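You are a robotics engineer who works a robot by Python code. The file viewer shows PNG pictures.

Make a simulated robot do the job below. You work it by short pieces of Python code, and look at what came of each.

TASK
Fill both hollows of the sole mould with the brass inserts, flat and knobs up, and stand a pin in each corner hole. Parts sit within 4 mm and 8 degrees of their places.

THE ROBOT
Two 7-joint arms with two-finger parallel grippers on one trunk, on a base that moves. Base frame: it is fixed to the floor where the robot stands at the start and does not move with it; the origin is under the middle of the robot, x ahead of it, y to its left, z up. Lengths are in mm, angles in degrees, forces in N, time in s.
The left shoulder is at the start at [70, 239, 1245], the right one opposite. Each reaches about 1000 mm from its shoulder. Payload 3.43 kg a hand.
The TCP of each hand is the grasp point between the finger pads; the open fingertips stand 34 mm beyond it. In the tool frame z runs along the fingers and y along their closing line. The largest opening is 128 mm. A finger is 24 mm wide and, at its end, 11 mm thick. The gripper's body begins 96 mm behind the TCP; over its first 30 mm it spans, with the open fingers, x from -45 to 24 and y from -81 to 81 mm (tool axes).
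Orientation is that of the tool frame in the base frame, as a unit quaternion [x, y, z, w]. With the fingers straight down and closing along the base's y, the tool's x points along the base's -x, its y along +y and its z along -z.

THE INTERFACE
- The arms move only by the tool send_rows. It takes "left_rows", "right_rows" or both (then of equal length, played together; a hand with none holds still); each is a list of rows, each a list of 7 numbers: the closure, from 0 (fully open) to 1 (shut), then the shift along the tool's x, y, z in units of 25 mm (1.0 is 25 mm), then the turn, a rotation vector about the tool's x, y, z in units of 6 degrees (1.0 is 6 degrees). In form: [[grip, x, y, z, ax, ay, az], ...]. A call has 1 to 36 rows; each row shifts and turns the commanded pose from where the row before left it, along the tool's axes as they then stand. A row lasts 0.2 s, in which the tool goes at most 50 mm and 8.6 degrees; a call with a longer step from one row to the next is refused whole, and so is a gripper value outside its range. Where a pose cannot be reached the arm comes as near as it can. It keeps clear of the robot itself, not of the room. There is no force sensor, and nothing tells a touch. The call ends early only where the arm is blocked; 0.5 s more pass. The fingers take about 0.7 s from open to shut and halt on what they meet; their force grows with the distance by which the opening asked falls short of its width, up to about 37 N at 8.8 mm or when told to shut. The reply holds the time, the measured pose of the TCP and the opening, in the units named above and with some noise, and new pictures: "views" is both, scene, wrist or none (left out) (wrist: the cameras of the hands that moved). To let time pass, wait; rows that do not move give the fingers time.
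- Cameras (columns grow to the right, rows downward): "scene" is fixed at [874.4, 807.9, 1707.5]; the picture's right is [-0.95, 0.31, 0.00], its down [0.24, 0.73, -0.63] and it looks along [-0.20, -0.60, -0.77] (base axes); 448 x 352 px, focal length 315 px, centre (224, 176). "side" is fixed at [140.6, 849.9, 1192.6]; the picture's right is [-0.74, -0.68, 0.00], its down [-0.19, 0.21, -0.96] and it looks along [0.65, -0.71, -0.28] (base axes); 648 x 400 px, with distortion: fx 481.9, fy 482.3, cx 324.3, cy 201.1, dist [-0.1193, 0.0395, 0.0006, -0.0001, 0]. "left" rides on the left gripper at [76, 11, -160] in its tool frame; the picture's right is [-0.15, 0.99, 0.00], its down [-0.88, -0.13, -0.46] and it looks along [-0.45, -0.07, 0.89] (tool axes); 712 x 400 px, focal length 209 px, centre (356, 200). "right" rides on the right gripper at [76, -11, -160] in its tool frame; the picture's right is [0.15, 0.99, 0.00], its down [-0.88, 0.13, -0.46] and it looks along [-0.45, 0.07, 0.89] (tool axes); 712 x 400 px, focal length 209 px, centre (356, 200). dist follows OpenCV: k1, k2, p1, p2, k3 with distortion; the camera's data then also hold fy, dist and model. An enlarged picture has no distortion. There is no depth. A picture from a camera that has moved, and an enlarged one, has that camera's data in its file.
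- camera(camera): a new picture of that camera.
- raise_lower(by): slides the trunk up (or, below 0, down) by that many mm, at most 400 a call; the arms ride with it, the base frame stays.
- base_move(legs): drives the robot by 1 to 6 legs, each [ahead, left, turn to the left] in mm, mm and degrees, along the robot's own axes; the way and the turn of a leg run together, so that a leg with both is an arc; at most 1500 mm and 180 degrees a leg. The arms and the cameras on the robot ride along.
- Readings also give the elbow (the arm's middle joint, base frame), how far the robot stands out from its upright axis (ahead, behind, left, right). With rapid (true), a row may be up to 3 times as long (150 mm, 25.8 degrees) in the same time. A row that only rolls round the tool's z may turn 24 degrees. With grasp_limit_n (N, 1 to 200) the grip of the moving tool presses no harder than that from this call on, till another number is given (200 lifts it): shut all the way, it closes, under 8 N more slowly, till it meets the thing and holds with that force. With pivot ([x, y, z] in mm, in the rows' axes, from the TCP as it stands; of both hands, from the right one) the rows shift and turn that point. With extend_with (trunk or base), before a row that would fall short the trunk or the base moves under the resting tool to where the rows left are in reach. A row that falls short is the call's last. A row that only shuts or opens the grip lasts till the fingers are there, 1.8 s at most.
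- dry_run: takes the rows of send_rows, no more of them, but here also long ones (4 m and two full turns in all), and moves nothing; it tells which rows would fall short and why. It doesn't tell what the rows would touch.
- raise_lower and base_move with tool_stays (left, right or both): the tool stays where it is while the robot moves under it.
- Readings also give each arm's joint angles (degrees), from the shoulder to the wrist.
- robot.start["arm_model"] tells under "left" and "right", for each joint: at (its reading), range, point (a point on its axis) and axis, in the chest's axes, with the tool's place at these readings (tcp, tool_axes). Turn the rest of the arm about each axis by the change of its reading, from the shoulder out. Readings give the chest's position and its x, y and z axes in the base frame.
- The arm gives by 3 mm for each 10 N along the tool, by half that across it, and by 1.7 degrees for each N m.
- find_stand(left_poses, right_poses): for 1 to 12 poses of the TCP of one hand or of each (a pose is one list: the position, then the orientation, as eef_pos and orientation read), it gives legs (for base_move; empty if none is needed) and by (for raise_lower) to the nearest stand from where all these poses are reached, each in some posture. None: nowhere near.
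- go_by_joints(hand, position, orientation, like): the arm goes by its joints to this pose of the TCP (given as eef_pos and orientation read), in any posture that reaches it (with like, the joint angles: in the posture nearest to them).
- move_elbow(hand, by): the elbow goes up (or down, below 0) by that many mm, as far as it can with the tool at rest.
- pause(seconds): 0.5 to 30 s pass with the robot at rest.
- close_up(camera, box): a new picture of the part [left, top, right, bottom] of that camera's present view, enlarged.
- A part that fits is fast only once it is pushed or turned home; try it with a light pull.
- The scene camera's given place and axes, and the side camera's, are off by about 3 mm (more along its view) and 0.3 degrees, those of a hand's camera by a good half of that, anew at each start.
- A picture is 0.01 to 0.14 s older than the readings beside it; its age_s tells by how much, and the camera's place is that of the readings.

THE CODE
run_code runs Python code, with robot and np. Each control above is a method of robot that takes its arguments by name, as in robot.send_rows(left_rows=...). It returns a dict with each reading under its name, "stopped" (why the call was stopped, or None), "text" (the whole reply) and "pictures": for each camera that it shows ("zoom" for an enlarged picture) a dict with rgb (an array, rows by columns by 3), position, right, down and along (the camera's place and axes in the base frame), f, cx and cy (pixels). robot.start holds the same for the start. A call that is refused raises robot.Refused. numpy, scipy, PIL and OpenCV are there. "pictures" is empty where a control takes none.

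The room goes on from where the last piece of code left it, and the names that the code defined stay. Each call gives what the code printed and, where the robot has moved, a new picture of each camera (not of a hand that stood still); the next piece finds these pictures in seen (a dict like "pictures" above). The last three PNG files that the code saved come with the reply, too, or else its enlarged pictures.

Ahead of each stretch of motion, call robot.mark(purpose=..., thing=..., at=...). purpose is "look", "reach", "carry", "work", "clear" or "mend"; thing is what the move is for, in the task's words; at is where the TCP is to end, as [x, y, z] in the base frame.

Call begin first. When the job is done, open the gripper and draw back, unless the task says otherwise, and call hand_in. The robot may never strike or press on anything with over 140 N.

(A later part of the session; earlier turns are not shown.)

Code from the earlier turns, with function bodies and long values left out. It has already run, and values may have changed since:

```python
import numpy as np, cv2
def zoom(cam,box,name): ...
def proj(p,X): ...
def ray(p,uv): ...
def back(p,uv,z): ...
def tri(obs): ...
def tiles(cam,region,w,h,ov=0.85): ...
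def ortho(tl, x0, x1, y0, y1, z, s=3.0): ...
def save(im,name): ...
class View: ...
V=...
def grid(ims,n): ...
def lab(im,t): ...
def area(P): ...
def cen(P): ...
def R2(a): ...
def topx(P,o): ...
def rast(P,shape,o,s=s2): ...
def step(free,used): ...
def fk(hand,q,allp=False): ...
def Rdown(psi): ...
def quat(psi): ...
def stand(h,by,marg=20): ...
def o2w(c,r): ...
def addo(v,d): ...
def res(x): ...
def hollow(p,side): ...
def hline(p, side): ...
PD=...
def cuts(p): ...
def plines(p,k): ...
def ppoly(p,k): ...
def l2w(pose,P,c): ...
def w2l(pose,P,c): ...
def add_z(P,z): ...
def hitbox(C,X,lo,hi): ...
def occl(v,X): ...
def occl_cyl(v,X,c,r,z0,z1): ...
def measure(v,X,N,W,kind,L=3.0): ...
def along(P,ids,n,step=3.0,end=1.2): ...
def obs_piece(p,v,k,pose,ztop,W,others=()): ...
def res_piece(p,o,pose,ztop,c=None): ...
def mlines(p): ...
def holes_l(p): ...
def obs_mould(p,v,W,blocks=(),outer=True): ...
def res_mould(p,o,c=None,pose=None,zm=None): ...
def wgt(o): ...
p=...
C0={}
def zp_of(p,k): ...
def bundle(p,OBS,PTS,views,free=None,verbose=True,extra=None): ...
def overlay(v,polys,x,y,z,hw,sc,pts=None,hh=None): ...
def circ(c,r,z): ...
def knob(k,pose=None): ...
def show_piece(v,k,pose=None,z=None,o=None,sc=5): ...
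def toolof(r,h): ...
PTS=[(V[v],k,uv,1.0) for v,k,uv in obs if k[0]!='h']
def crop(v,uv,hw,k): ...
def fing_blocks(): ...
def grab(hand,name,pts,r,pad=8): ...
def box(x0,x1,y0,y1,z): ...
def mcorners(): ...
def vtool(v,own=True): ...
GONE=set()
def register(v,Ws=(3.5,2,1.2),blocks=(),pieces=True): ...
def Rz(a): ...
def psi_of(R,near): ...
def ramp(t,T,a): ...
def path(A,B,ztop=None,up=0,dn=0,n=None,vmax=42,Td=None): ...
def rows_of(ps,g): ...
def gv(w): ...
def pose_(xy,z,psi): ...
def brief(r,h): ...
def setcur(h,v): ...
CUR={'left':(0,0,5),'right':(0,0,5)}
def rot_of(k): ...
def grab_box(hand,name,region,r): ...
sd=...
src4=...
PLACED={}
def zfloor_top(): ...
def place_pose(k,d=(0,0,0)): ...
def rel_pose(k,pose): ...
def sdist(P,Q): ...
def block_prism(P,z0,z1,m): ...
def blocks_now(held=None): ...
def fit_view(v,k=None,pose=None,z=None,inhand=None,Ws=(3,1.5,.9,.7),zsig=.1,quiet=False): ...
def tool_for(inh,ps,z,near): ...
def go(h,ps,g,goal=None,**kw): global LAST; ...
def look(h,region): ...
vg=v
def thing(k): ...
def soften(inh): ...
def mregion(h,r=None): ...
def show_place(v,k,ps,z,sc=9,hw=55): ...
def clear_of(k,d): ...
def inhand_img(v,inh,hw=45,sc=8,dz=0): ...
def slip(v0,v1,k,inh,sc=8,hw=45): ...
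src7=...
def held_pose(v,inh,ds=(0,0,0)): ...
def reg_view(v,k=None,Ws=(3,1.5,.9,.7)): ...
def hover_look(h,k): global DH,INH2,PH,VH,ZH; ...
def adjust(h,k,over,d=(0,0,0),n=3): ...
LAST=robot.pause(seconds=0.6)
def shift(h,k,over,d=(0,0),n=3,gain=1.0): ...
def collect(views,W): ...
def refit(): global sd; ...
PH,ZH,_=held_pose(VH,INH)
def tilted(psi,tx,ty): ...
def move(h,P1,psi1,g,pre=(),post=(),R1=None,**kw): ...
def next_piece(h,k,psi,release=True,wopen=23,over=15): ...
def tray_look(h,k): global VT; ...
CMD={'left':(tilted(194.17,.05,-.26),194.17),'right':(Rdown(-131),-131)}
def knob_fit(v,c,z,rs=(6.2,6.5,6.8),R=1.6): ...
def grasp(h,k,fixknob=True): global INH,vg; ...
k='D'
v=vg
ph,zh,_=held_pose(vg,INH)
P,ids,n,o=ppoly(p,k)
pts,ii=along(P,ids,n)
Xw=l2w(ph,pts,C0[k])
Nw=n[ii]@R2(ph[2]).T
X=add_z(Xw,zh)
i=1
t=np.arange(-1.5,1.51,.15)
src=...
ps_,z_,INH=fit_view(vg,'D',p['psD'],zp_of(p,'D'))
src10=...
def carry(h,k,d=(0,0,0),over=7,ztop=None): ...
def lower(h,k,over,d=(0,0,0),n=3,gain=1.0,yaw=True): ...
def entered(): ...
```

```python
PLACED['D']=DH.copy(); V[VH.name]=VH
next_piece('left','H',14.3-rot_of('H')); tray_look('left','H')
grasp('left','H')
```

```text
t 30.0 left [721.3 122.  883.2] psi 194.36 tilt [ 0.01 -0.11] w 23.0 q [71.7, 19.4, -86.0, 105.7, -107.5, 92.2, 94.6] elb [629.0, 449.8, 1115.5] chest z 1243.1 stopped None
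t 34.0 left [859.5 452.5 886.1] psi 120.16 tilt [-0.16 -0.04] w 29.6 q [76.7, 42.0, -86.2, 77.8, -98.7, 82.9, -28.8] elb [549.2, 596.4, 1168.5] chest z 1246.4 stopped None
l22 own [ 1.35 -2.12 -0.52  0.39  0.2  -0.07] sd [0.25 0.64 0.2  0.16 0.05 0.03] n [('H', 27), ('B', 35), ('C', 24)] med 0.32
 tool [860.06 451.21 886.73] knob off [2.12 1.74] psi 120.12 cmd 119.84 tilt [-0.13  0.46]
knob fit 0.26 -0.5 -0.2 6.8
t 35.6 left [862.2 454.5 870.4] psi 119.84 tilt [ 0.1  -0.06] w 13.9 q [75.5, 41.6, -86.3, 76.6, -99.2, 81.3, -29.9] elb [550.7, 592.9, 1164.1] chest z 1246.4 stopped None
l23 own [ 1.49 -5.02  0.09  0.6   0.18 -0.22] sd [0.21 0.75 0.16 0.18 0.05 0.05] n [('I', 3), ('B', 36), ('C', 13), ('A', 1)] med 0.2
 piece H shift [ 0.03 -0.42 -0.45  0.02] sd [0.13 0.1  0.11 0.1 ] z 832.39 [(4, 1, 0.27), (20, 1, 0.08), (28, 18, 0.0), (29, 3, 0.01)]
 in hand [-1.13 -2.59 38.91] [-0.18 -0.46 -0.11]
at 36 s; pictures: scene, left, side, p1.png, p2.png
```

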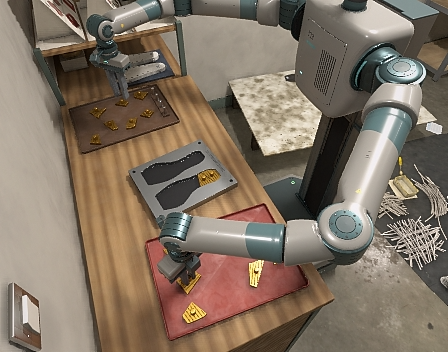

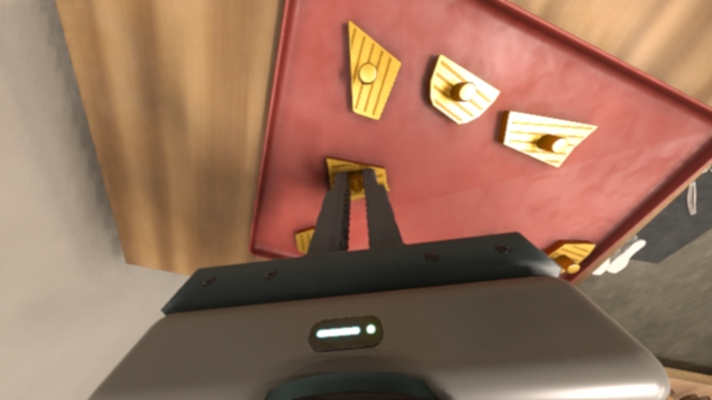

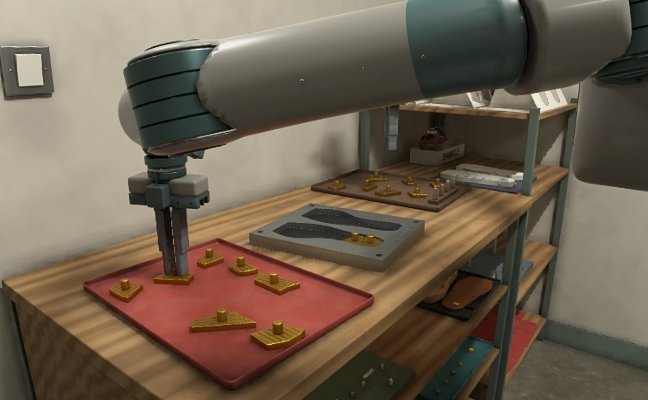

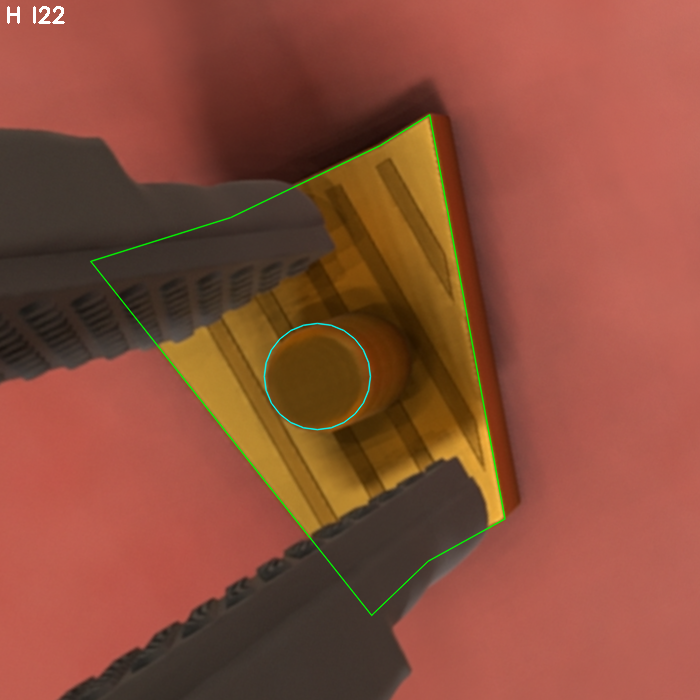

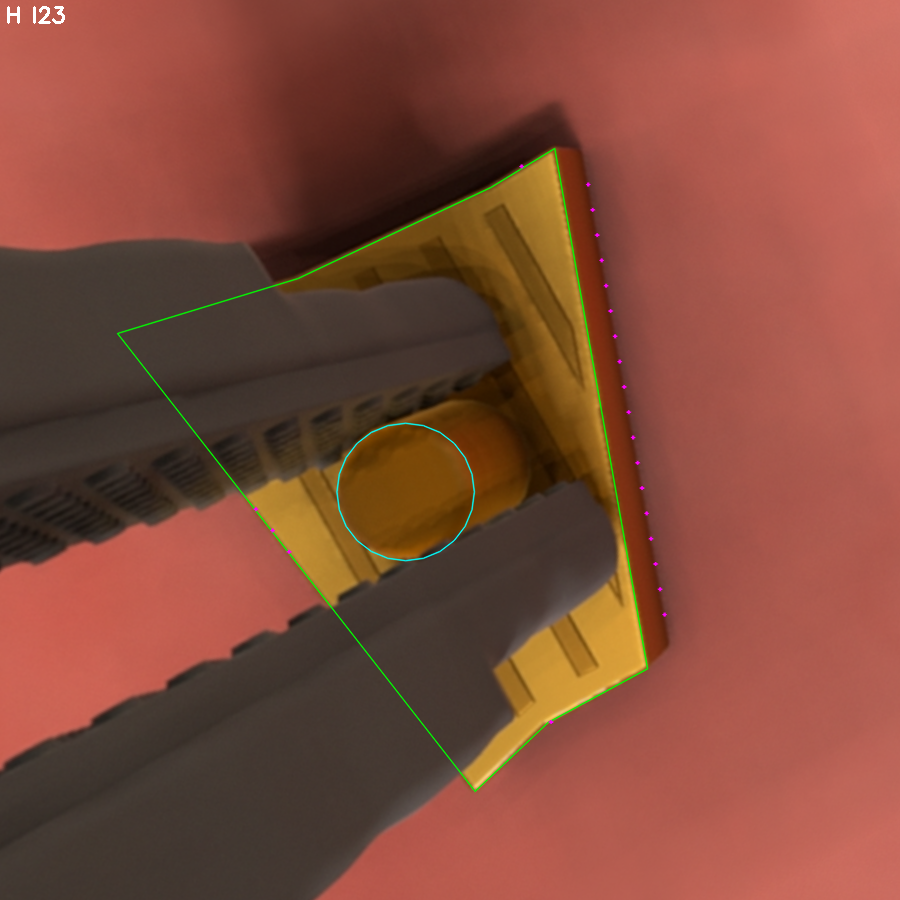

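```python
v=vg; v.own=np.zeros(6); ims=[]
for k in 'ABC':
    o=obs_piece(p,v,k,p['ps'+k],zp_of(p,k),3); ims.append(show_piece(v,k,o=o,sc=6)); print(k,len(o['uv']))
save(np.hstack(ims),'p1')
k='A'; ph=p['psA']; zh=zp_of(p,k)
P,ids,n,o=ppoly(p,k); pts,ii=along(P,ids,n); Xw=l2w(ph,pts,C0[k]); Nw=n[ii]@R2(ph[2]).T; X=add_z(Xw,zh)
print(occl(v,X).astype(int))
for i in(2,15,30):
    t=np.arange(-2.5,2.51,.25); print(v.samp((X[i]+t[:,None]*add_z(Nw[i],0))[None])[0].tolist())
```

```text
A 1
B 23
C 13
[0 0 0 0 0 0 0 0 0 0 0 0 0 0 0 0 0 0 0 0 0 0 0 0 1 1 0 0 0 0 0 0 0 0 0 0 0
 0 0 0 0 0 0 0 0 0 0 0 0 0 0 0 0 0]
[[255, 243, 123], [255, 242, 123], [255, 242, 122], [255, 241, 123], [255, 242, 123], [255, 243, 124], [255, 243, 123], [255, 242, 124], [255, 242, 122], [255, 242, 123], [255, 241, 122], [255, 242, 121], [255, 241, 123], [255, 244, 124], [255, 241, 122], [254, 239, 120], [254, 240, 119], [255, 242, 120], [253, 224, 114], [170, 121, 47], [133, 74, 38]]
[[239, 186, 76], [242, 188, 78], [240, 188, 77], [241, 189, 79], [241, 189, 79], [241, 188, 78], [241, 188, 78], [240, 187, 78], [241, 188, 78], [241, 189, 79], [240, 189, 79], [239, 188, 78], [243, 191, 81], [242, 190, 84], [188, 139, 55], [125, 75, 29], [98, 54, 38], [82, 47, 40], [82, 47, 42], [83, 48, 42], [83, 48, 43]]
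[[231, 178, 71], [172, 120, 43], [134, 81, 47], [147, 86, 74], [149, 88, 79], [152, 89, 81], [154, 91, 83], [157, 94, 84], [158, 94, 85], [161, 95, 87], [162, 97, 88], [164, 98, 88], [163, 98, 88], [167, 100, 88], [168, 101, 90], [169, 102, 91], [168, 101, 90], [167, 100, 90], [168, 100, 90], [168, 100, 89], [168, 100, 90]]
at 36 s; pictures: p1.png
```

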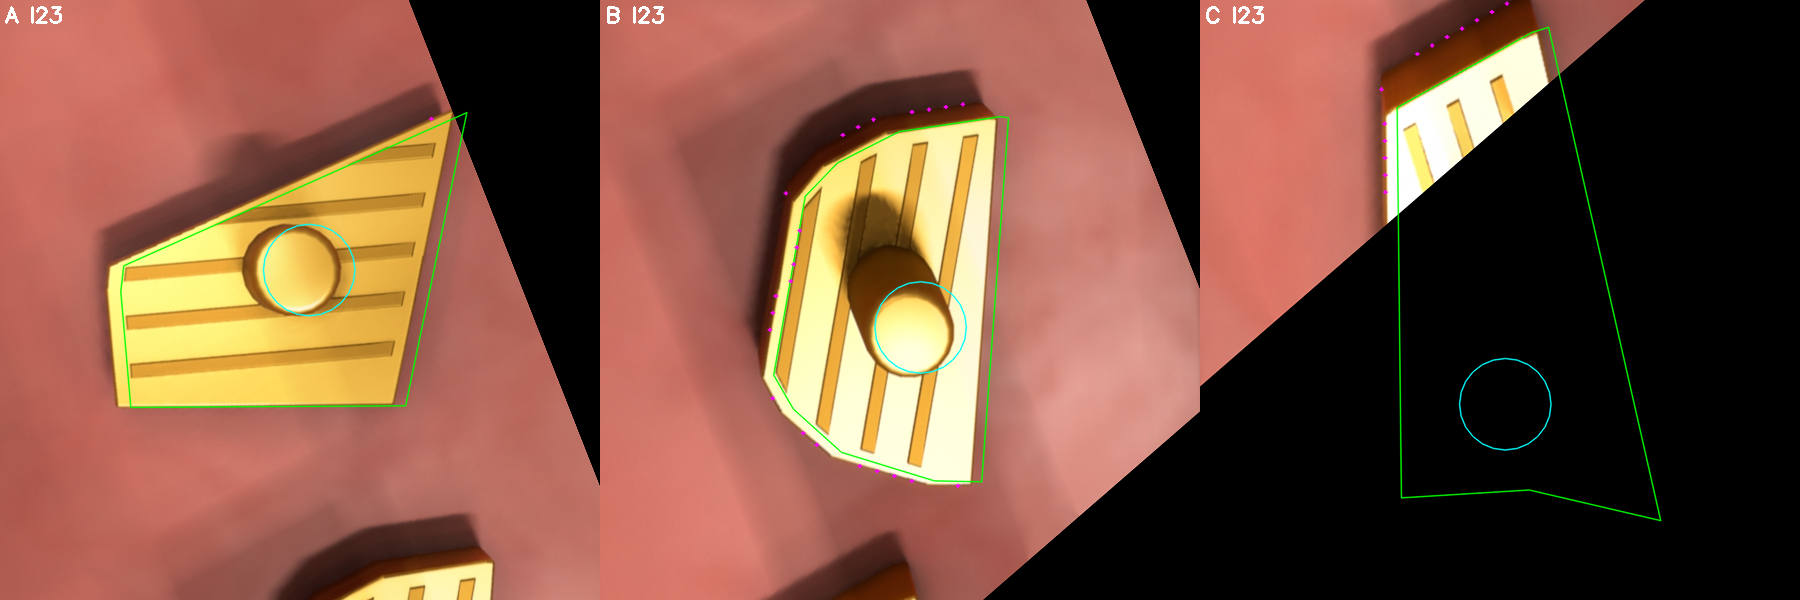

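```python
i0=src.index("            if c[:m+1].mean(1)"); i1=src.index("\n",i0); src=src[:i0]+src[i1+1:]
src=src.replace("        a=max(1,j-6); j=a+","        if kind=='brass' and ppm[i]>2.5: mag=sc_\n        a=max(1,j-6); j=a+")
exec(src); open('model.py','w').write(src)
src11=r'''
class Sol: pass
def least_rob(f,x,npri,c):
    x=np.array(x,float)
    for it in range(8):
        r=f(x); J=np.array([(f(x+e*1e-4)-r)/1e-4 for e in np.eye(len(x))]).T
        w=.4/(1+(r/(c*(3 if it<2 else 1)))**2); w[len(r)-npri:]=1
        x=x-np.linalg.solve(J.T@(J*w[:,None]),J.T@(w*r))
    s=Sol(); s.x=x; s.fun=f(x); s.jac=J*np.sqrt(w)[:,None]; return s
'''
exec(src11); open('model11.py','w').write(src11)
SIGOWN=np.array([.9,.9,.9,.12,.12,.12])
src4=src4.replace("least_squares(f,np.concatenate([v.own,d]),loss='cauchy',f_scale=max(1.5,W*1.5))","least_rob(f,np.concatenate([v.own,d]),10,max(1.5,W*1.5))").replace("SIGOWN*.7","SIGOWN")
i0=src4.index("def fit_view"); i1=src4.index("def tool_for"); exec(src4[i0:i1])
src7=src7.replace("least_squares(f,v.own,loss='cauchy',f_scale=max(1.5,W*1.5))","least_rob(f,v.own,6,max(1.5,W*1.5))").replace("SIGOWN*.7","SIGOWN"); exec(src7)
for n_,v in V.items():
    if n_ in('l0','r0','l1','r1','l2','r2','l11'):
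        mo=[o for o in v.O if o['t']=='mould']
        v.O=mo+[obs_piece(p,v,k,p['ps'+k],zp_of(p,k),1.0,[knob(j) for j in PD if j!=k and j not in v.gone]) for k in PD if k not in v.gone]
VT.own[:]=0; fit_view(VT); V[VT.name]=VT
refit()
vg.own=np.zeros(6); ps_,z_,INH=fit_view(vg,'H',p['psH'],zp_of(p,'H')); setcur('left',vg)
print(' in hand',np.round(INH[0],2),np.round(np.degrees([INH[1][1],INH[2][0],INH[2][1]]),2))
save(np.hstack([show_piece(vg,'H',ps_,z_,vg.ok,sc=8),show_piece(vg,'A',o=[o for o in vg.O if o.get('k')=='A'][0],sc=8)]),'p2')
```

```text
l22 own [ 1.   -1.28  0.38  0.1   0.07 -0.06] sd [0.2  0.34 0.13 0.09 0.05 0.03] n [('H', 32), ('B', 37), ('C', 26), ('A', 54)] med 0.56
cw [0.87] [0.03]
cg [0.35] [0.02]
th [10.37] [0.08]
kh [16.35] [0.11]
bev [ 0.77  1.23 -0.3   0.  ] [0.14 0.13 0.08 0.05]
md [151.68 129.69] [0.13 0.11]
hp [135.77 111.84] [0.11 0.09]
hr [6.37] [0.02]
zm [846.46] [0.54]
zp [832.78 832.56] [0.55 0.55]
mp [792.02  87.75  14.31] [0.3  0.29 0.05]
dep [13.9] [100.]
c_scene [ 1.66 -1.03 -2.32 -0.11  0.03 -0.23] [0.72 0.53 0.82 0.02 0.04 0.04]
c_side [-0.58  0.02  1.67 -0.3  -0.1   0.01] [0.81 0.52 0.78 0.01 0.05 0.02]
c_left [-0.77 -0.97  0.26 -0.08 -0.01 -0.04] [0.21 0.23 0.45 0.04 0.04 0.06]
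c_right [ 0.86  1.03  1.09 -0.17  0.01 -0.14] [0.29 0.29 0.48 0.06 0.06 0.07]
median |r| 0.32360142679576065 6564
l23 own [ 0.91 -2.29  0.36 -0.05  0.07 -0.07] sd [0.19 0.29 0.15 0.08 0.05 0.04] n [('I', 4), ('B', 43), ('C', 15), ('A', 53)] med 0.3
 piece H shift [ 0.47  0.   -0.23  0.03] sd [0.08 0.07 0.14 0.1 ] z 832.81 [(4, 2, -0.0), (5, 7, 0.04), (20, 1, 0.61), (21, 3, 0.57), (28, 18, 0.01), (29, 2, 0.19)]
 in hand [-1.   -3.06 38.59] [-0.2   0.18  0.02]
at 36 s; pictures: p2.png
```

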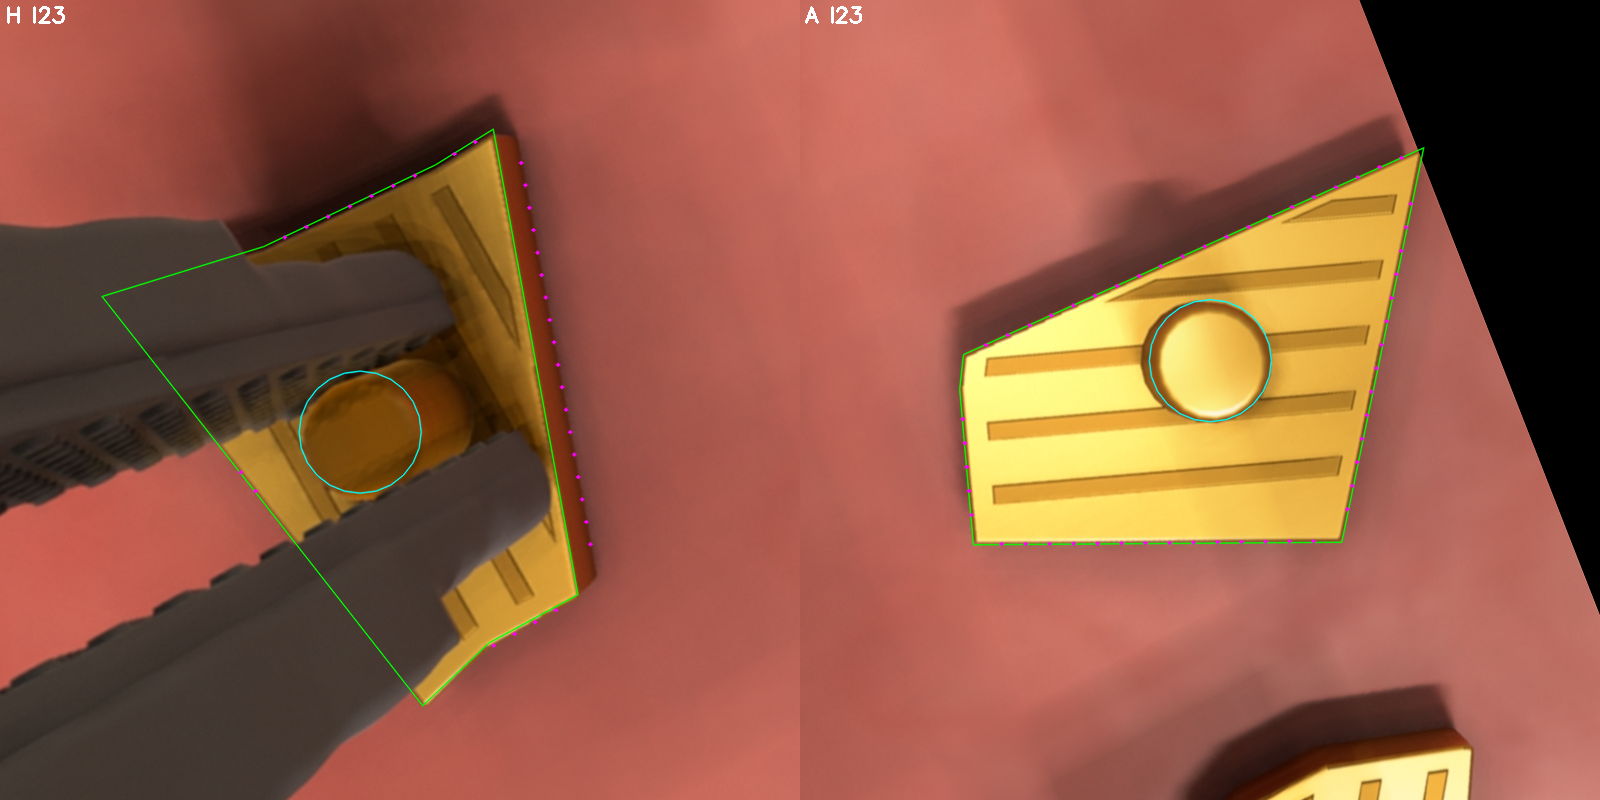

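```python
k='H'; ph=ps_; zh=z_; v=vg
P,ids,n,o=ppoly(p,k); pts,ii=along(P,ids,n); Xw=l2w(ph,pts,C0[k]); Nw=n[ii]@R2(ph[2]).T; X=add_z(Xw,zh)
t=np.arange(-1.2,1.21,.15)
for e,dz in((21,0),(5,0),(28,-10)):
    i=np.nonzero(ii==e)[0]; i=i[len(i)//2]; print(e,v.samp((X[i]+[0,0,dz]+t[:,None]*add_z(Nw[i],0))[None])[0].tolist())
src=src.replace("        if kind=='brass' and ppm[i]>2.5: mag=sc_\n        a=max(1,j-6); j=a+int(np.argmax(mag[a:min(len(t)-1,j+7)]))","        a=max(1,j-(16 if kind=='brass' and ppm[i]>2.5 else 6)); j=a+int(np.argmax(mag[a:min(len(t)-1,j+7)]))")
src=src.replace("return (Q*n[o['ii']]).sum(1)-of[o['ii']]-bev","return (Q*n[o['ii']]).sum(1)-of[o['ii']]-bev-np.where(o['low'],0,p['bev'][4])")
exec(src); open('model.py','w').write(src)
p['bev']=np.array([.3,.2,-.28,0,0]); p['cw'][:]=1.0; p['cg'][:]=.55; p['th'][:]=10
for it in range(2):
    for n_,v in V.items():
        if n_ in('l0','r0','l1','r1','l2','r2','l11','l22'):
            mo=[o for o in v.O if o['t']=='mould']
            v.O=mo+[obs_piece(p,v,k,p['ps'+k],zp_of(p,k),1.0,[knob(j) for j in PD if j!=k and j not in v.gone]) for k in PD if k not in v.gone]
    refit()
vg.own=np.zeros(6); ps_,z_,INH=fit_view(vg,'H',p['psH'],zp_of(p,'H')); setcur('left',vg)
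print(' in hand',np.round(INH[0],2),np.round(np.degrees([INH[1][1],INH[2][0],INH[2][1]]),2))
save(np.hstack([show_piece(vg,'H',ps_,z_,vg.ok,sc=8),show_piece(vg,'A',o=[o for o in vg.O if o.get('k')=='A'][0],sc=8)]),'p2')
```

```text
21 [[213, 156, 58], [214, 156, 57], [214, 156, 56], [215, 157, 56], [216, 158, 57], [217, 162, 62], [222, 173, 76], [232, 189, 99], [223, 186, 106], [187, 147, 81], [152, 103, 56], [137, 80, 50], [137, 74, 56], [138, 72, 62], [139, 73, 64], [139, 73, 65], [139, 73, 65]]
5 [[116, 75, 19], [117, 76, 22], [120, 80, 29], [116, 79, 35], [98, 66, 32], [66, 42, 20], [37, 18, 6], [25, 9, 2], [27, 11, 6], [29, 14, 10], [30, 13, 9], [31, 13, 9], [31, 13, 9], [31, 13, 9], [30, 13, 9], [31, 13, 9], [31, 13, 9]]
28 [[113, 45, 18], [110, 43, 17], [106, 42, 16], [103, 41, 15], [98, 39, 13], [92, 36, 14], [89, 36, 18], [90, 41, 25], [96, 48, 36], [100, 53, 43], [102, 55, 48], [104, 57, 50], [109, 59, 51], [115, 61, 54], [120, 64, 58], [123, 65, 59], [126, 67, 59]]
cw [1.34] [0.04]
cg [0.79] [0.03]
th [9.79] [0.08]
kh [16.48] [0.11]
bev [ 0.01 -0.45 -0.33  0.01  0.18] [0.15 0.15 0.08 0.05 0.03]
md [151.77 129.72] [0.13 0.11]
hp [135.87 111.87] [0.11 0.09]
hr [6.37] [0.02]
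zm [846.15] [0.54]
zp [832.28 832.05] [0.55 0.55]
mp [791.93  87.71  14.3 ] [0.3  0.29 0.05]
dep [13.9] [100.]
c_scene [ 1.   -0.73 -2.78 -0.12 -0.01 -0.21] [0.72 0.53 0.82 0.02 0.04 0.04]
c_side [-0.54  0.18  1.   -0.29 -0.1   0.01] [0.81 0.52 0.78 0.01 0.05 0.02]
c_left [-0.79 -0.78  0.23 -0.12 -0.01 -0.05] [0.21 0.23 0.45 0.04 0.04 0.06]
c_right [ 0.81  0.8   1.14 -0.12 -0.01 -0.14] [0.29 0.29 0.48 0.06 0.06 0.07]
median |r| 0.32474176756336337 6524
cw [1.35] [0.04]
cg [0.8] [0.03]
th [9.82] [0.08]
kh [16.47] [0.12]
bev [ 0.03 -0.4  -0.34  0.02  0.19] [0.15 0.15 0.08 0.05 0.03]
md [151.78 129.73] [0.13 0.11]
hp [135.87 111.88] [0.11 0.09]
hr [6.37] [0.02]
zm [846.12] [0.54]
zp [832.26 832.03] [0.55 0.55]
mp [791.94  87.72  14.3 ] [0.3  0.29 0.05]
dep [13.9] [100.]
c_scene [ 1.13 -0.71 -2.77 -0.12 -0.01 -0.21] [0.72 0.53 0.82 0.02 0.04 0.04]
c_side [-0.52  0.22  0.98 -0.29 -0.1   0.01] [0.81 0.52 0.78 0.01 0.05 0.02]
c_left [-0.8  -0.79  0.24 -0.12 -0.01 -0.05] [0.21 0.23 0.45 0.04 0.04 0.06]
c_right [ 0.8   0.81  1.13 -0.12 -0.01 -0.14] [0.29 0.29 0.48 0.06 0.06 0.07]
median |r| 0.3283162990464484 6487
l23 own [ 1.36 -1.46  0.14 -0.2   0.26 -0.02] sd [0.2  0.3  0.14 0.08 0.05 0.04] n [('I', 2), ('B', 36), ('C', 15), ('A', 48)] med 0.33
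 piece H shift [ 0.55 -0.03 -0.26  0.02] sd [0.09 0.07 0.14 0.1 ] z 832.27 [(4, 1, 0.03), (5, 5, 0.02), (21, 1, 0.05), (28, 18, 0.01), (29, 2, 0.18)]
 in hand [-0.64 -2.98 39.5 ] [-0.1   0.36 -0.15]
at 36 s; pictures: p2.png
```

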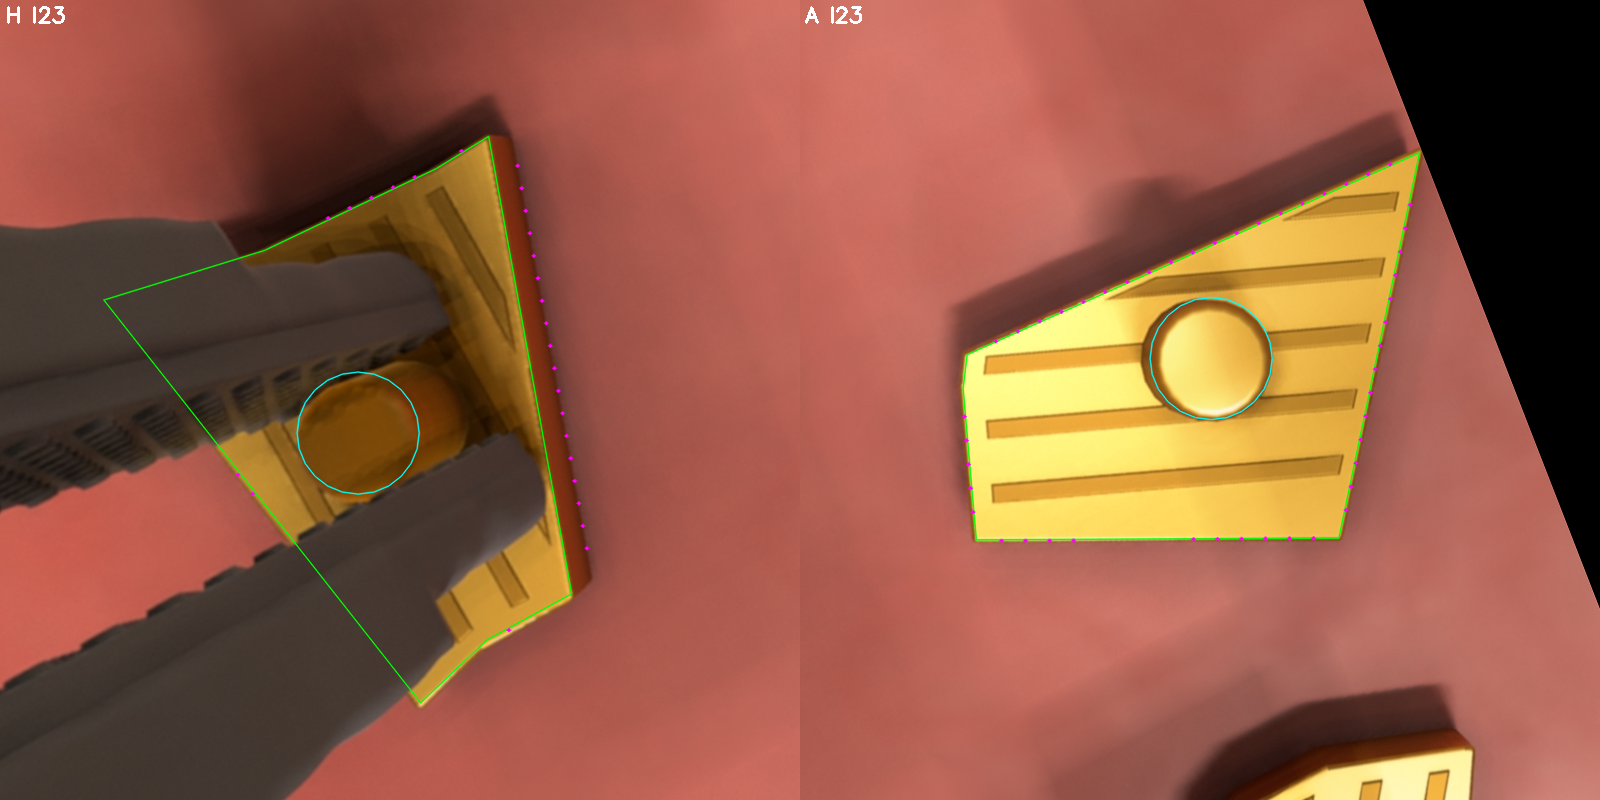

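```python
src=src.replace("def measure(v,X,N,W,kind,L=3.0):","def measure(v,X,N,W,kind,L=3.0,top=None):").replace("16 if kind=='brass' and ppm[i]>2.5 else 6","13 if kind=='brass' and ppm[i]>2.5 and top[i] else 6").replace("measure(v,X,Nw,W,'brass')","measure(v,X,Nw,W,'brass',top=~low)")
src=src.replace("low=s<0; X=add_z(Xw,ztop)","low=s<-.02; X=add_z(Xw,ztop)").replace("    for c in others: good","    good&=(s>-.02)|(s<-.1)\n    for c in others: good")
exec(src); open('model.py','w').write(src)
p['bev']=np.array([.3,.2,-.28,0,0]); p['cw'][:]=1.0; p['cg'][:]=.55; p['th'][:]=10
for n_,v in V.items():
    if n_ in('l0','r0','l1','r1','l2','r2','l11','l22'):
        mo=[o for o in v.O if o['t']=='mould']
        v.O=mo+[obs_piece(p,v,k,p['ps'+k],zp_of(p,k),1.0,[knob(j) for j in PD if j!=k and j not in v.gone]) for k in PD if k not in v.gone]
refit()
vg.own=np.zeros(6); ps_,z_,INH=fit_view(vg,'H',p['psH'],zp_of(p,'H')); setcur('left',vg)
print(' in hand',np.round(INH[0],2),np.round(np.degrees([INH[1][1],INH[2][0],INH[2][1]]),2))
if abs(INH[0][2]-39.3)<1: carry('left','H',d=(0,0,0)); hover_look('left','H')
```

```text
cw [1.03] [0.05]
cg [0.48] [0.04]
th [10.01] [0.09]
kh [16.47] [0.11]
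bev [ 0.04  0.45 -0.31 -0.01 -0.14] [0.15 0.18 0.08 0.04 0.04]
md [151.79 129.73] [0.13 0.11]
hp [135.88 111.87] [0.11 0.09]
hr [6.38] [0.02]
zm [846.2] [0.54]
zp [832.34 832.17] [0.55 0.55]
mp [791.99  87.67  14.29] [0.3  0.29 0.05]
dep [13.9] [100.]
c_scene [ 0.77 -0.95 -2.99 -0.11 -0.02 -0.21] [0.72 0.53 0.82 0.02 0.04 0.04]
c_side [-0.41  0.11  1.02 -0.29 -0.1   0.01] [0.81 0.51 0.78 0.01 0.05 0.02]
c_left [-0.8  -0.78  0.25 -0.13 -0.01 -0.05] [0.21 0.23 0.45 0.04 0.04 0.06]
c_right [ 0.83  0.79  1.09 -0.11 -0.   -0.14] [0.29 0.29 0.48 0.06 0.06 0.07]
median |r| 0.27518367309787306 6301
l23 own [ 1.23 -1.55  0.3  -0.21  0.19  0.  ] sd [0.18 0.29 0.13 0.08 0.05 0.03] n [('I', 4), ('B', 35), ('C', 7), ('A', 53)] med 0.26
 piece H shift [ 0.34 -0.05 -0.24  0.03] sd [0.09 0.07 0.14 0.1 ] z 832.37 [(4, 2, -0.01), (5, 6, 0.04), (21, 3, 0.4), (28, 18, 0.01), (29, 2, 0.09)]
 in hand [-1.02 -2.95 39.2 ] [-0.09  0.36 -0.1 ]
t 40.0 left [755.7 126.7 901.8] psi 14.82 tilt [-0.1  -0.13] w 0.0 q [79.6, 18.9, -92.5, 100.0, -100.8, 85.8, -88.5] elb [643.0, 448.3, 1171.4] chest z 1248.1 stopped None
l24 own [-0.61 -1.25 -1.62 -0.   -0.04 -0.02] sd [0.11 0.13 0.06 0.03 0.02 0.01] n [('m', 180)] med 0.15
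 slip [ 0.37 -1.75  0.  ] 0.01 off place [-0.24 -0.78  0.36] bottom over rim 7.78 {'wall': 0.09, 'D': 0.9} tool [755.16 127.94 903.18] tilt [-0.13  0.  ]
at 40 s; pictures: scene, left, side, p1.png
```

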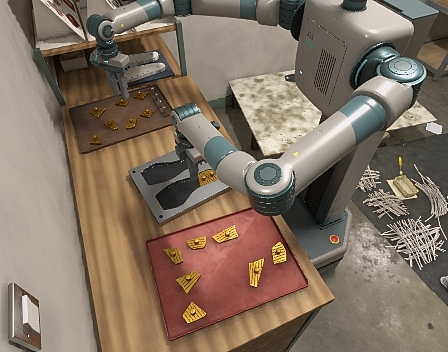

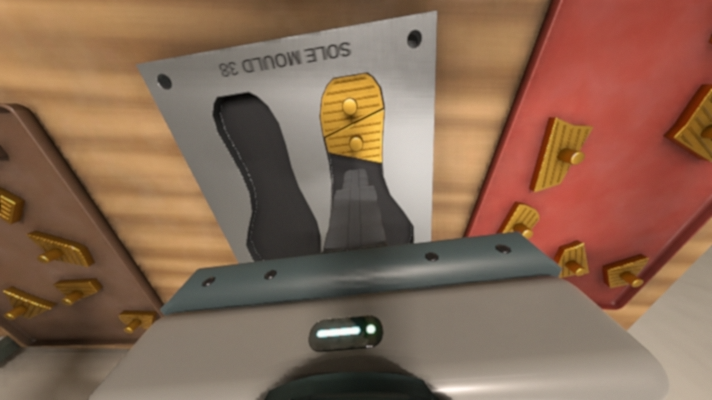

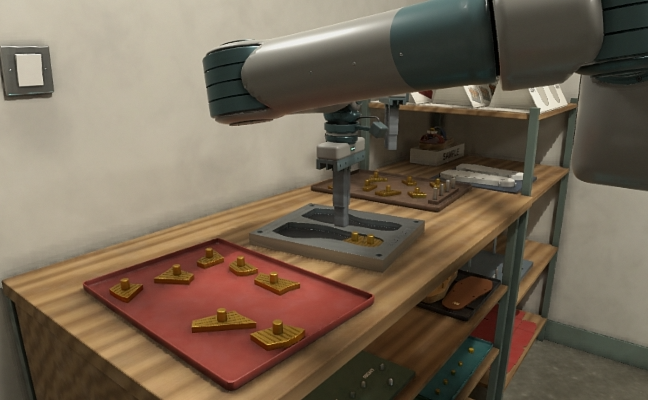

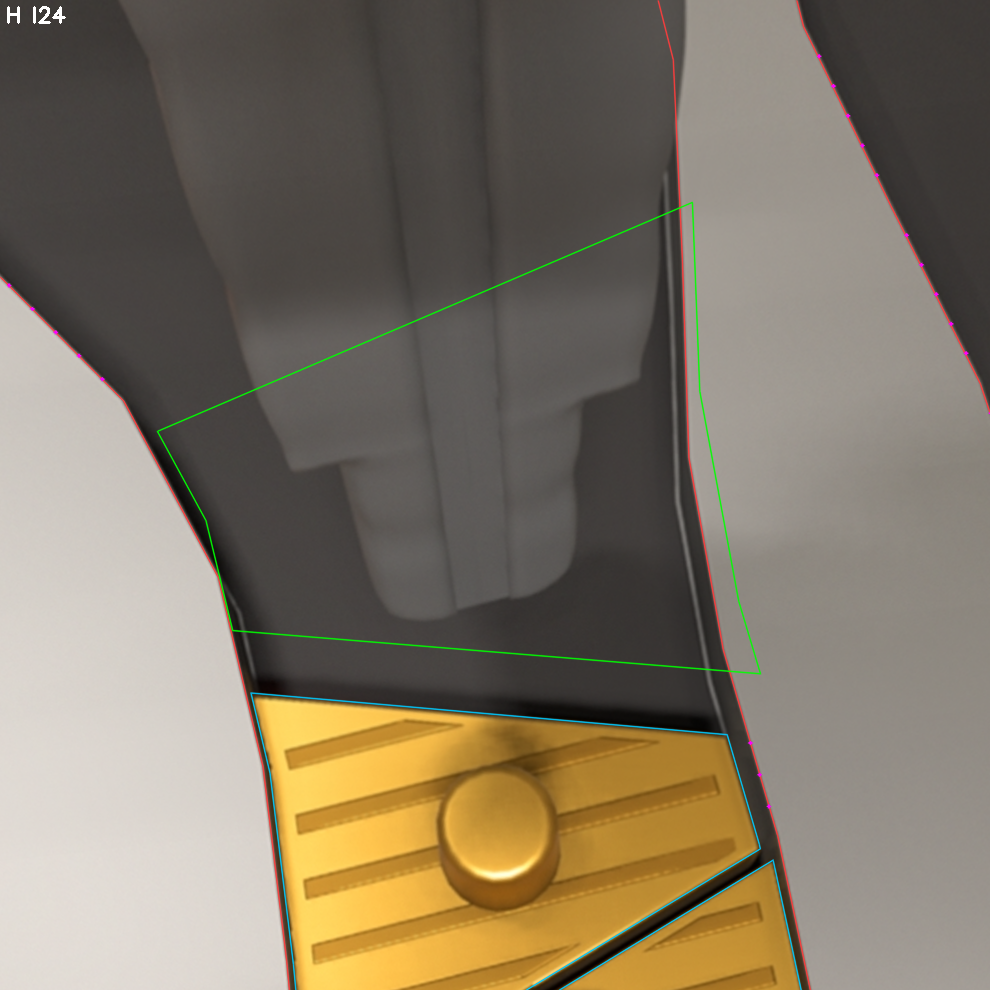

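```python
GONE.discard('H')
print(LAST['text'])
vs=grab('scene','sc25',box(800,930,300,590,830),LAST); vd=grab('side','sd25',box(800,930,300,590,830)+box(800,930,300,590,850),LAST)
save(grid([show_piece(v,k,sc=5) for v in(vs,vd) for k in 'HAI'],3),'p1')
```

```text
time_s: 40.0
left_eef_pos: [755.7, 126.7, 901.8]
left_orientation: [-0.129, 0.992, -0.001, -0.001]
left_gripper_width: 0.0
left_joint angles: [79.6, 18.9, -92.5, 100.0, -100.8, 85.8, -88.5]
left_elbow: [643.0, 448.3, 1171.4]
right_eef_pos: [929.4, -291.6, 989.7]
right_orientation: [0.91, 0.414, -0.001, -0.003]
right_gripper_width: 30.3
right_joint angles: [84.5, 48.1, -83.0, 74.9, -94.2, 91.8, -17.3]
right_elbow: [620.7, -438.8, 1222.4]
left joints allow a turn about the tool's z of: [80.0, -270.0]
trunk travel left (down, up): [-725.0, 215.0]
robot x, y, heading: [194.9, 62.6, 5.1]
stands out: [770.0, 299.0, 407.0, 612.0]
chest position: [202.5, 59.8, 1248.1]
chest axes: [[0.9961, 0.0882, -0.0046], [-0.0882, 0.9961, 0.0013], [0.0047, -0.0009, 1.0]]
at 40 s; pictures: p1.png
```

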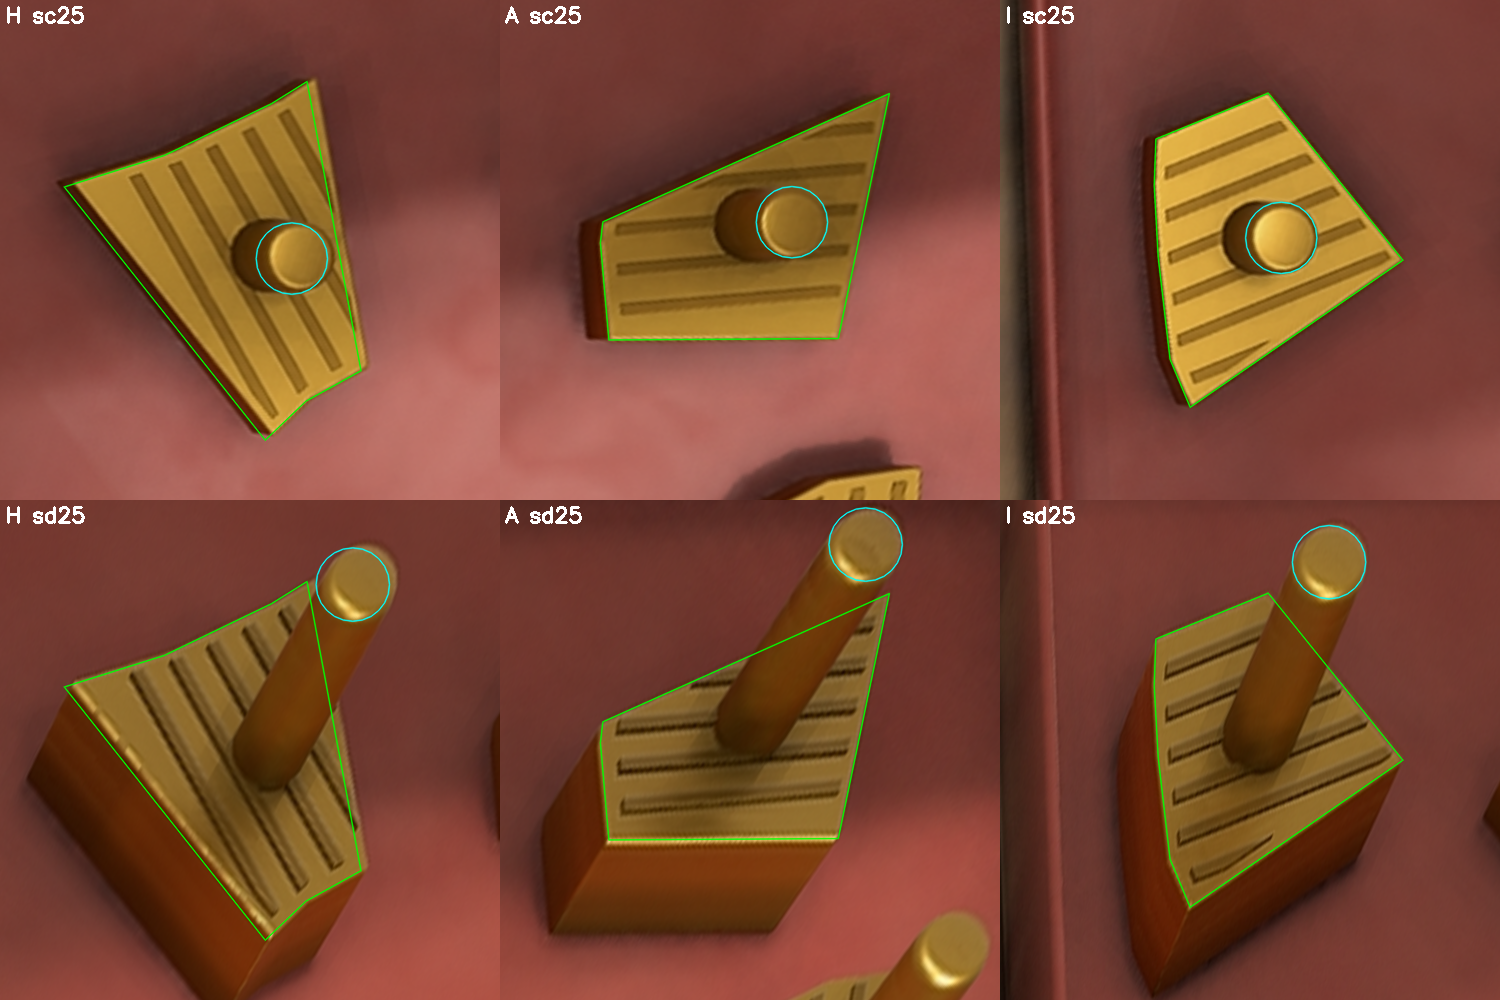

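```python
V[VH.name]=VH
for v in(vs,vd): v.gone=set(GONE)
ps=p['psH']+[.4,-1.5,0]
for W in(2,1.2):
    O=[obs_piece(p,v,'H',ps,zp_of(p,'H'),W) for v in(vs,vd)]
    ps=least_rob(lambda x:np.concatenate([wgt(o)*res_piece(p,o,x,zp_of(p,'H')) for o in O]+[(x-ps)/5]),ps,3,2).x
print(ps-p['psH'])
# old views keep the old pose for shape fitting
p['psH_old']=p['psH'].copy(); PSNEW={'H':ps}
def fit_fingers(k,psi_rel,w=22,m=1.5):
    c=C0[k]+p['kn'+k]; Q=c+np.array([[sx*12,sy*(w/2+11)] for sx in(-1,0,1) for sy in(-1,1)])@R2(psi_rel).T
    d=sdist(hollow(p,PD[k][0]),Q).min()
    F=c+np.array([[-12,-w/2-11],[12,-w/2-11],[12,w/2+11],[-12,w/2+11]])@R2(psi_rel).T
    kn=min(-sdist(F,[C0[j]+p['kn'+j]])[0]-7.5 for j in PD if j!=k)
    return round(d,1),round(kn,1)
for k in PD: print(k,[(a,fit_fingers(k,a)) for a in(0,30,60,90,120,150)])
```

```text
[ 0.93116433 -1.62343445 -0.31007358]
G [(0, (np.float64(2.2), np.float64(14.7))), (30, (np.float64(3.4), np.float64(9.8))), (60, (np.float64(-0.2), np.float64(1.6))), (90, (np.float64(2.2), np.float64(4.7))), (120, (np.float64(-0.2), np.float64(1.7))), (150, (np.float64(2.1), np.float64(10.3)))]
D [(0, (np.float64(5.3), np.float64(14.6))), (30, (np.float64(3.8), np.float64(7.8))), (60, (np.float64(9.2), np.float64(1.6))), (90, (np.float64(14.6), np.float64(4.6))), (120, (np.float64(5.7), np.float64(1.7))), (150, (np.float64(3.7), np.float64(10.3)))]
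H [(0, (np.float64(4.7), np.float64(14.6))), (30, (np.float64(2.6), np.float64(7.8))), (60, (np.float64(8.0), np.float64(2.3))), (90, (np.float64(14.5), np.float64(4.6))), (120, (np.float64(5.2), np.float64(2.9))), (150, (np.float64(2.5), np.float64(12.0)))]
F [(0, (np.float64(4.6), np.float64(17.2))), (30, (np.float64(7.0), np.float64(9.5))), (60, (np.float64(4.9), np.float64(11.1))), (90, (np.float64(11.9), np.float64(9.5))), (120, (np.float64(17.1), np.float64(10.5))), (150, (np.float64(7.6), np.float64(11.6)))]
J [(0, (np.float64(3.5), np.float64(13.2))), (30, (np.float64(5.8), np.float64(10.2))), (60, (np.float64(3.6), np.float64(5.6))), (90, (np.float64(7.9), np.float64(7.5))), (120, (np.float64(9.6), np.float64(5.2))), (150, (np.float64(5.8), np.float64(10.1)))]
P [(0, (np.float64(2.5), np.float64(13.2))), (30, (np.float64(1.7), np.float64(9.5))), (60, (np.float64(2.8), np.float64(12.6))), (90, (np.float64(10.1), np.float64(9.5))), (120, (np.float64(5.7), np.float64(12.4))), (150, (np.float64(2.0), np.float64(10.1)))]
I [(0, (np.float64(-3.9), np.float64(10.3))), (30, (np.float64(-3.1), np.float64(7.9))), (60, (np.float64(1.8), np.float64(5.6))), (90, (np.float64(1.8), np.float64(7.5))), (120, (np.float64(-3.7), np.float64(5.2))), (150, (np.float64(-3.4), np.float64(8.3)))]
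M [(0, (np.float64(-1.1), np.float64(10.3))), (30, (np.float64(-1.1), np.float64(7.9))), (60, (np.float64(-3.2), np.float64(12.5))), (90, (np.float64(-0.2), np.float64(14.2))), (120, (np.float64(-3.2), np.float64(12.4))), (150, (np.float64(-0.8), np.float64(8.3)))]
B [(0, (np.float64(-0.8), np.float64(19.1))), (30, (np.float64(-2.1), np.float64(14.9))), (60, (np.float64(-5.5), np.float64(6.3))), (90, (np.float64(-2.5), np.float64(9.1))), (120, (np.float64(-5.5), np.float64(6.2))), (150, (np.float64(-1.9), np.float64(13.0)))]
K [(0, (np.float64(6.4), np.float64(9.8))), (30, (np.float64(4.8), np.float64(8.1))), (60, (np.float64(6.9), np.float64(-0.9))), (90, (np.float64(15.7), np.float64(-0.2))), (120, (np.float64(8.4), np.float64(-1.9))), (150, (np.float64(5.0), np.float64(3.7)))]
N [(0, (np.float64(3.3), np.float64(9.8))), (30, (np.float64(1.1), np.float64(8.1))), (60, (np.float64(3.9), np.float64(-0.9))), (90, (np.float64(13.6), np.float64(-0.2))), (120, (np.float64(5.8), np.float64(-1.9))), (150, (np.float64(1.2), np.float64(3.7)))]
C [(0, (np.float64(7.4), np.float64(18.7))), (30, (np.float64(7.8), np.float64(10.9))), (60, (np.float64(14.0), np.float64(6.6))), (90, (np.float64(14.7), np.float64(8.7))), (120, (np.float64(7.8), np.float64(7.1))), (150, (np.float64(7.3), np.float64(16.3)))]
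A [(0, (np.float64(6.2), np.float64(13.1))), (30, (np.float64(5.8), np.float64(10.4))), (60, (np.float64(9.7), np.float64(3.8))), (90, (np.float64(13.8), np.float64(6.0))), (120, (np.float64(6.6), np.float64(3.4))), (150, (np.float64(5.5), np.float64(9.5)))]
E [(0, (np.float64(1.3), np.float64(13.1))), (30, (np.float64(1.9), np.float64(10.4))), (60, (np.float64(5.7), np.float64(5.4))), (90, (np.float64(5.7), np.float64(8.2))), (120, (np.float64(1.4), np.float64(5.2))), (150, (np.float64(1.9), np.float64(10.7)))]
L [(0, (np.float64(-6.3), np.float64(14.6))), (30, (np.float64(-5.8), np.float64(12.4))), (60, (np.float64(1.2), np.float64(3.8))), (90, (np.float64(0.2), np.float64(6.0))), (120, (np.float64(-5.9), np.float64(3.4))), (150, (np.float64(-6.1), np.float64(9.5)))]
O [(0, (np.float64(-2.3), np.float64(14.6))), (30, (np.float64(-1.4), np.float64(12.4))), (60, (np.float64(-2.0), np.float64(5.4))), (90, (np.float64(1.3), np.float64(8.2))), (120, (np.float64(-1.8), np.float64(5.2))), (150, (np.float64(-1.1), np.float64(12.1)))]
at 40 s; pictures: none, as the robot has not moved
```

```python
OLDPS={'H':p.pop('psH_old')}; p['psH']=PSNEW['H']
def refit():
    global sd
    now={k:p['ps'+k] for k in OLDPS}
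    for k in OLDPS: p['ps'+k]=OLDPS[k]
    sd=bundle(p,collect(V.values(),1),PTS,list(V.values()),extra=fing_blocks())
    for k in OLDPS: OLDPS[k]=p['ps'+k]; p['ps'+k]=now[k]
TIP={k:(3.5 if k in 'HFCAKNJP' else 5.5) for k in PD}
src12=r'''
def zgrasp(k): return zp_of(p,k)+TIP[k]+34
def next_piece(h,k,psi,release=True,wopen=22,over=17,purpose='reach'):
    kn=knob(k); ZG=zgrasp(k)
    if release:
        robot.mark(purpose='clear',thing='placed brass insert',at=(CUR[h][0]+[0,0,30]).tolist())
        go(h,[[gv(wopen),0,0,0,0,0,0]],None)
    robot.mark(purpose=purpose,thing=thing(k),at=[kn[0],kn[1],ZG])
    move(h,[*kn,ZG+over],psi,lambda n:np.where(np.arange(n)<4,gv(wopen),gv(30)),ztop=zp_of(p,k)+86,up=18 if release else 1,dn=10)
def tray_look(h,k):
    global VT
    VT=look(h,[170,0,560,240]); fit_view(VT); setcur(h,VT); P,R=vtool(VT)
    print(' tool',np.round(P,2),'knob off',np.round(knob(k)-(P+R[:,2]*28)[:2],2),'psi',round(CUR[h][2],2),'cmd',round(CMD[h][1],2),'tilt',np.round(np.degrees(R[:2,2]),2))
def grasp(h,k):
    global vg,INH
    s,dx,dy,r_=knob_fit(VT,knob(k),zp_of(p,k)+p['kh'][0]-.4); print('knob fit',round(s,2),round(dx,1),round(dy,1),r_)
    if max(abs(dx),abs(dy))<1.5 and s>.45: p['kn'+k]=p['kn'+k]+np.array([dx,dy])@R2(p['ps'+k][2])
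    r=move(h,[*knob(k),zgrasp(k)],CMD[h][1],gv(30),post=[[1.0,0,0,0,0,0,0]],n=3)
    assert 12<r[h+'_gripper_width']<15.5
    vg=look(h,[170,0,560,240]); ps_,z_,INH=fit_view(vg,k,p['ps'+k],zp_of(p,k)); setcur(h,vg)
    print(' in hand',np.round(INH[0],2),np.round(np.degrees([INH[1][1],INH[2][0],INH[2][1]]),2))
    save(np.hstack([show_piece(VT,k,sc=7),show_piece(vg,k,ps_,z_,vg.ok,sc=7)]),'p2')
'''
open('model12.py','w').write(src12); exec(src12)
next_piece('left','H',14.3-rot_of('H'),release=False,purpose='mend'); tray_look('left','H'); grasp('left','H')
```

```text
t 44.1 left [863.1 453.3 886. ] psi 119.9 tilt [-0.27 -0.24] w 30.0 q [77.4, 41.6, -86.5, 76.8, -97.9, 83.1, -29.8] elb [554.5, 592.5, 1169.3] chest z 1242.2 stopped None
l25 own [ 0.43 -0.35  0.35 -0.04  0.15 -0.06] sd [0.13 0.3  0.13 0.08 0.03 0.02] n [('H', 33), ('B', 38), ('C', 24), ('A', 54)] med 0.32
 tool [863.86 451.8  886.69] knob off [-0.46  0.09] psi 119.82 cmd 119.61 tilt [-0.19 -0.27]
knob fit 0.28 -0.7 -0.4 6.8
t 45.5 left [862.3 453.  868.9] psi 119.9 tilt [ 0.03 -0.41] w 13.9 q [76.0, 41.4, -86.6, 76.2, -98.6, 81.4, -30.1] elb [555.5, 592.8, 1161.8] chest z 1242.2 stopped None
l26 own [ 0.39 -0.96 -0.86 -0.17  0.1   0.15] sd [0.17 0.29 0.12 0.08 0.04 0.03] n [('I', 3), ('B', 35), ('C', 14), ('A', 54)] med 0.31
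 piece H shift [0.92 0.46 0.27 0.04] sd [0.08 0.07 0.14 0.1 ] z 832.38 [(4, 1, -0.01), (5, 7, 0.05), (21, 3, 0.38), (28, 18, 0.01), (29, 3, 0.1)]
 in hand [-1.09 -2.95 37.86] [0.08 0.5  0.1 ]
at 46 s; pictures: scene, left, side, p2.png
```

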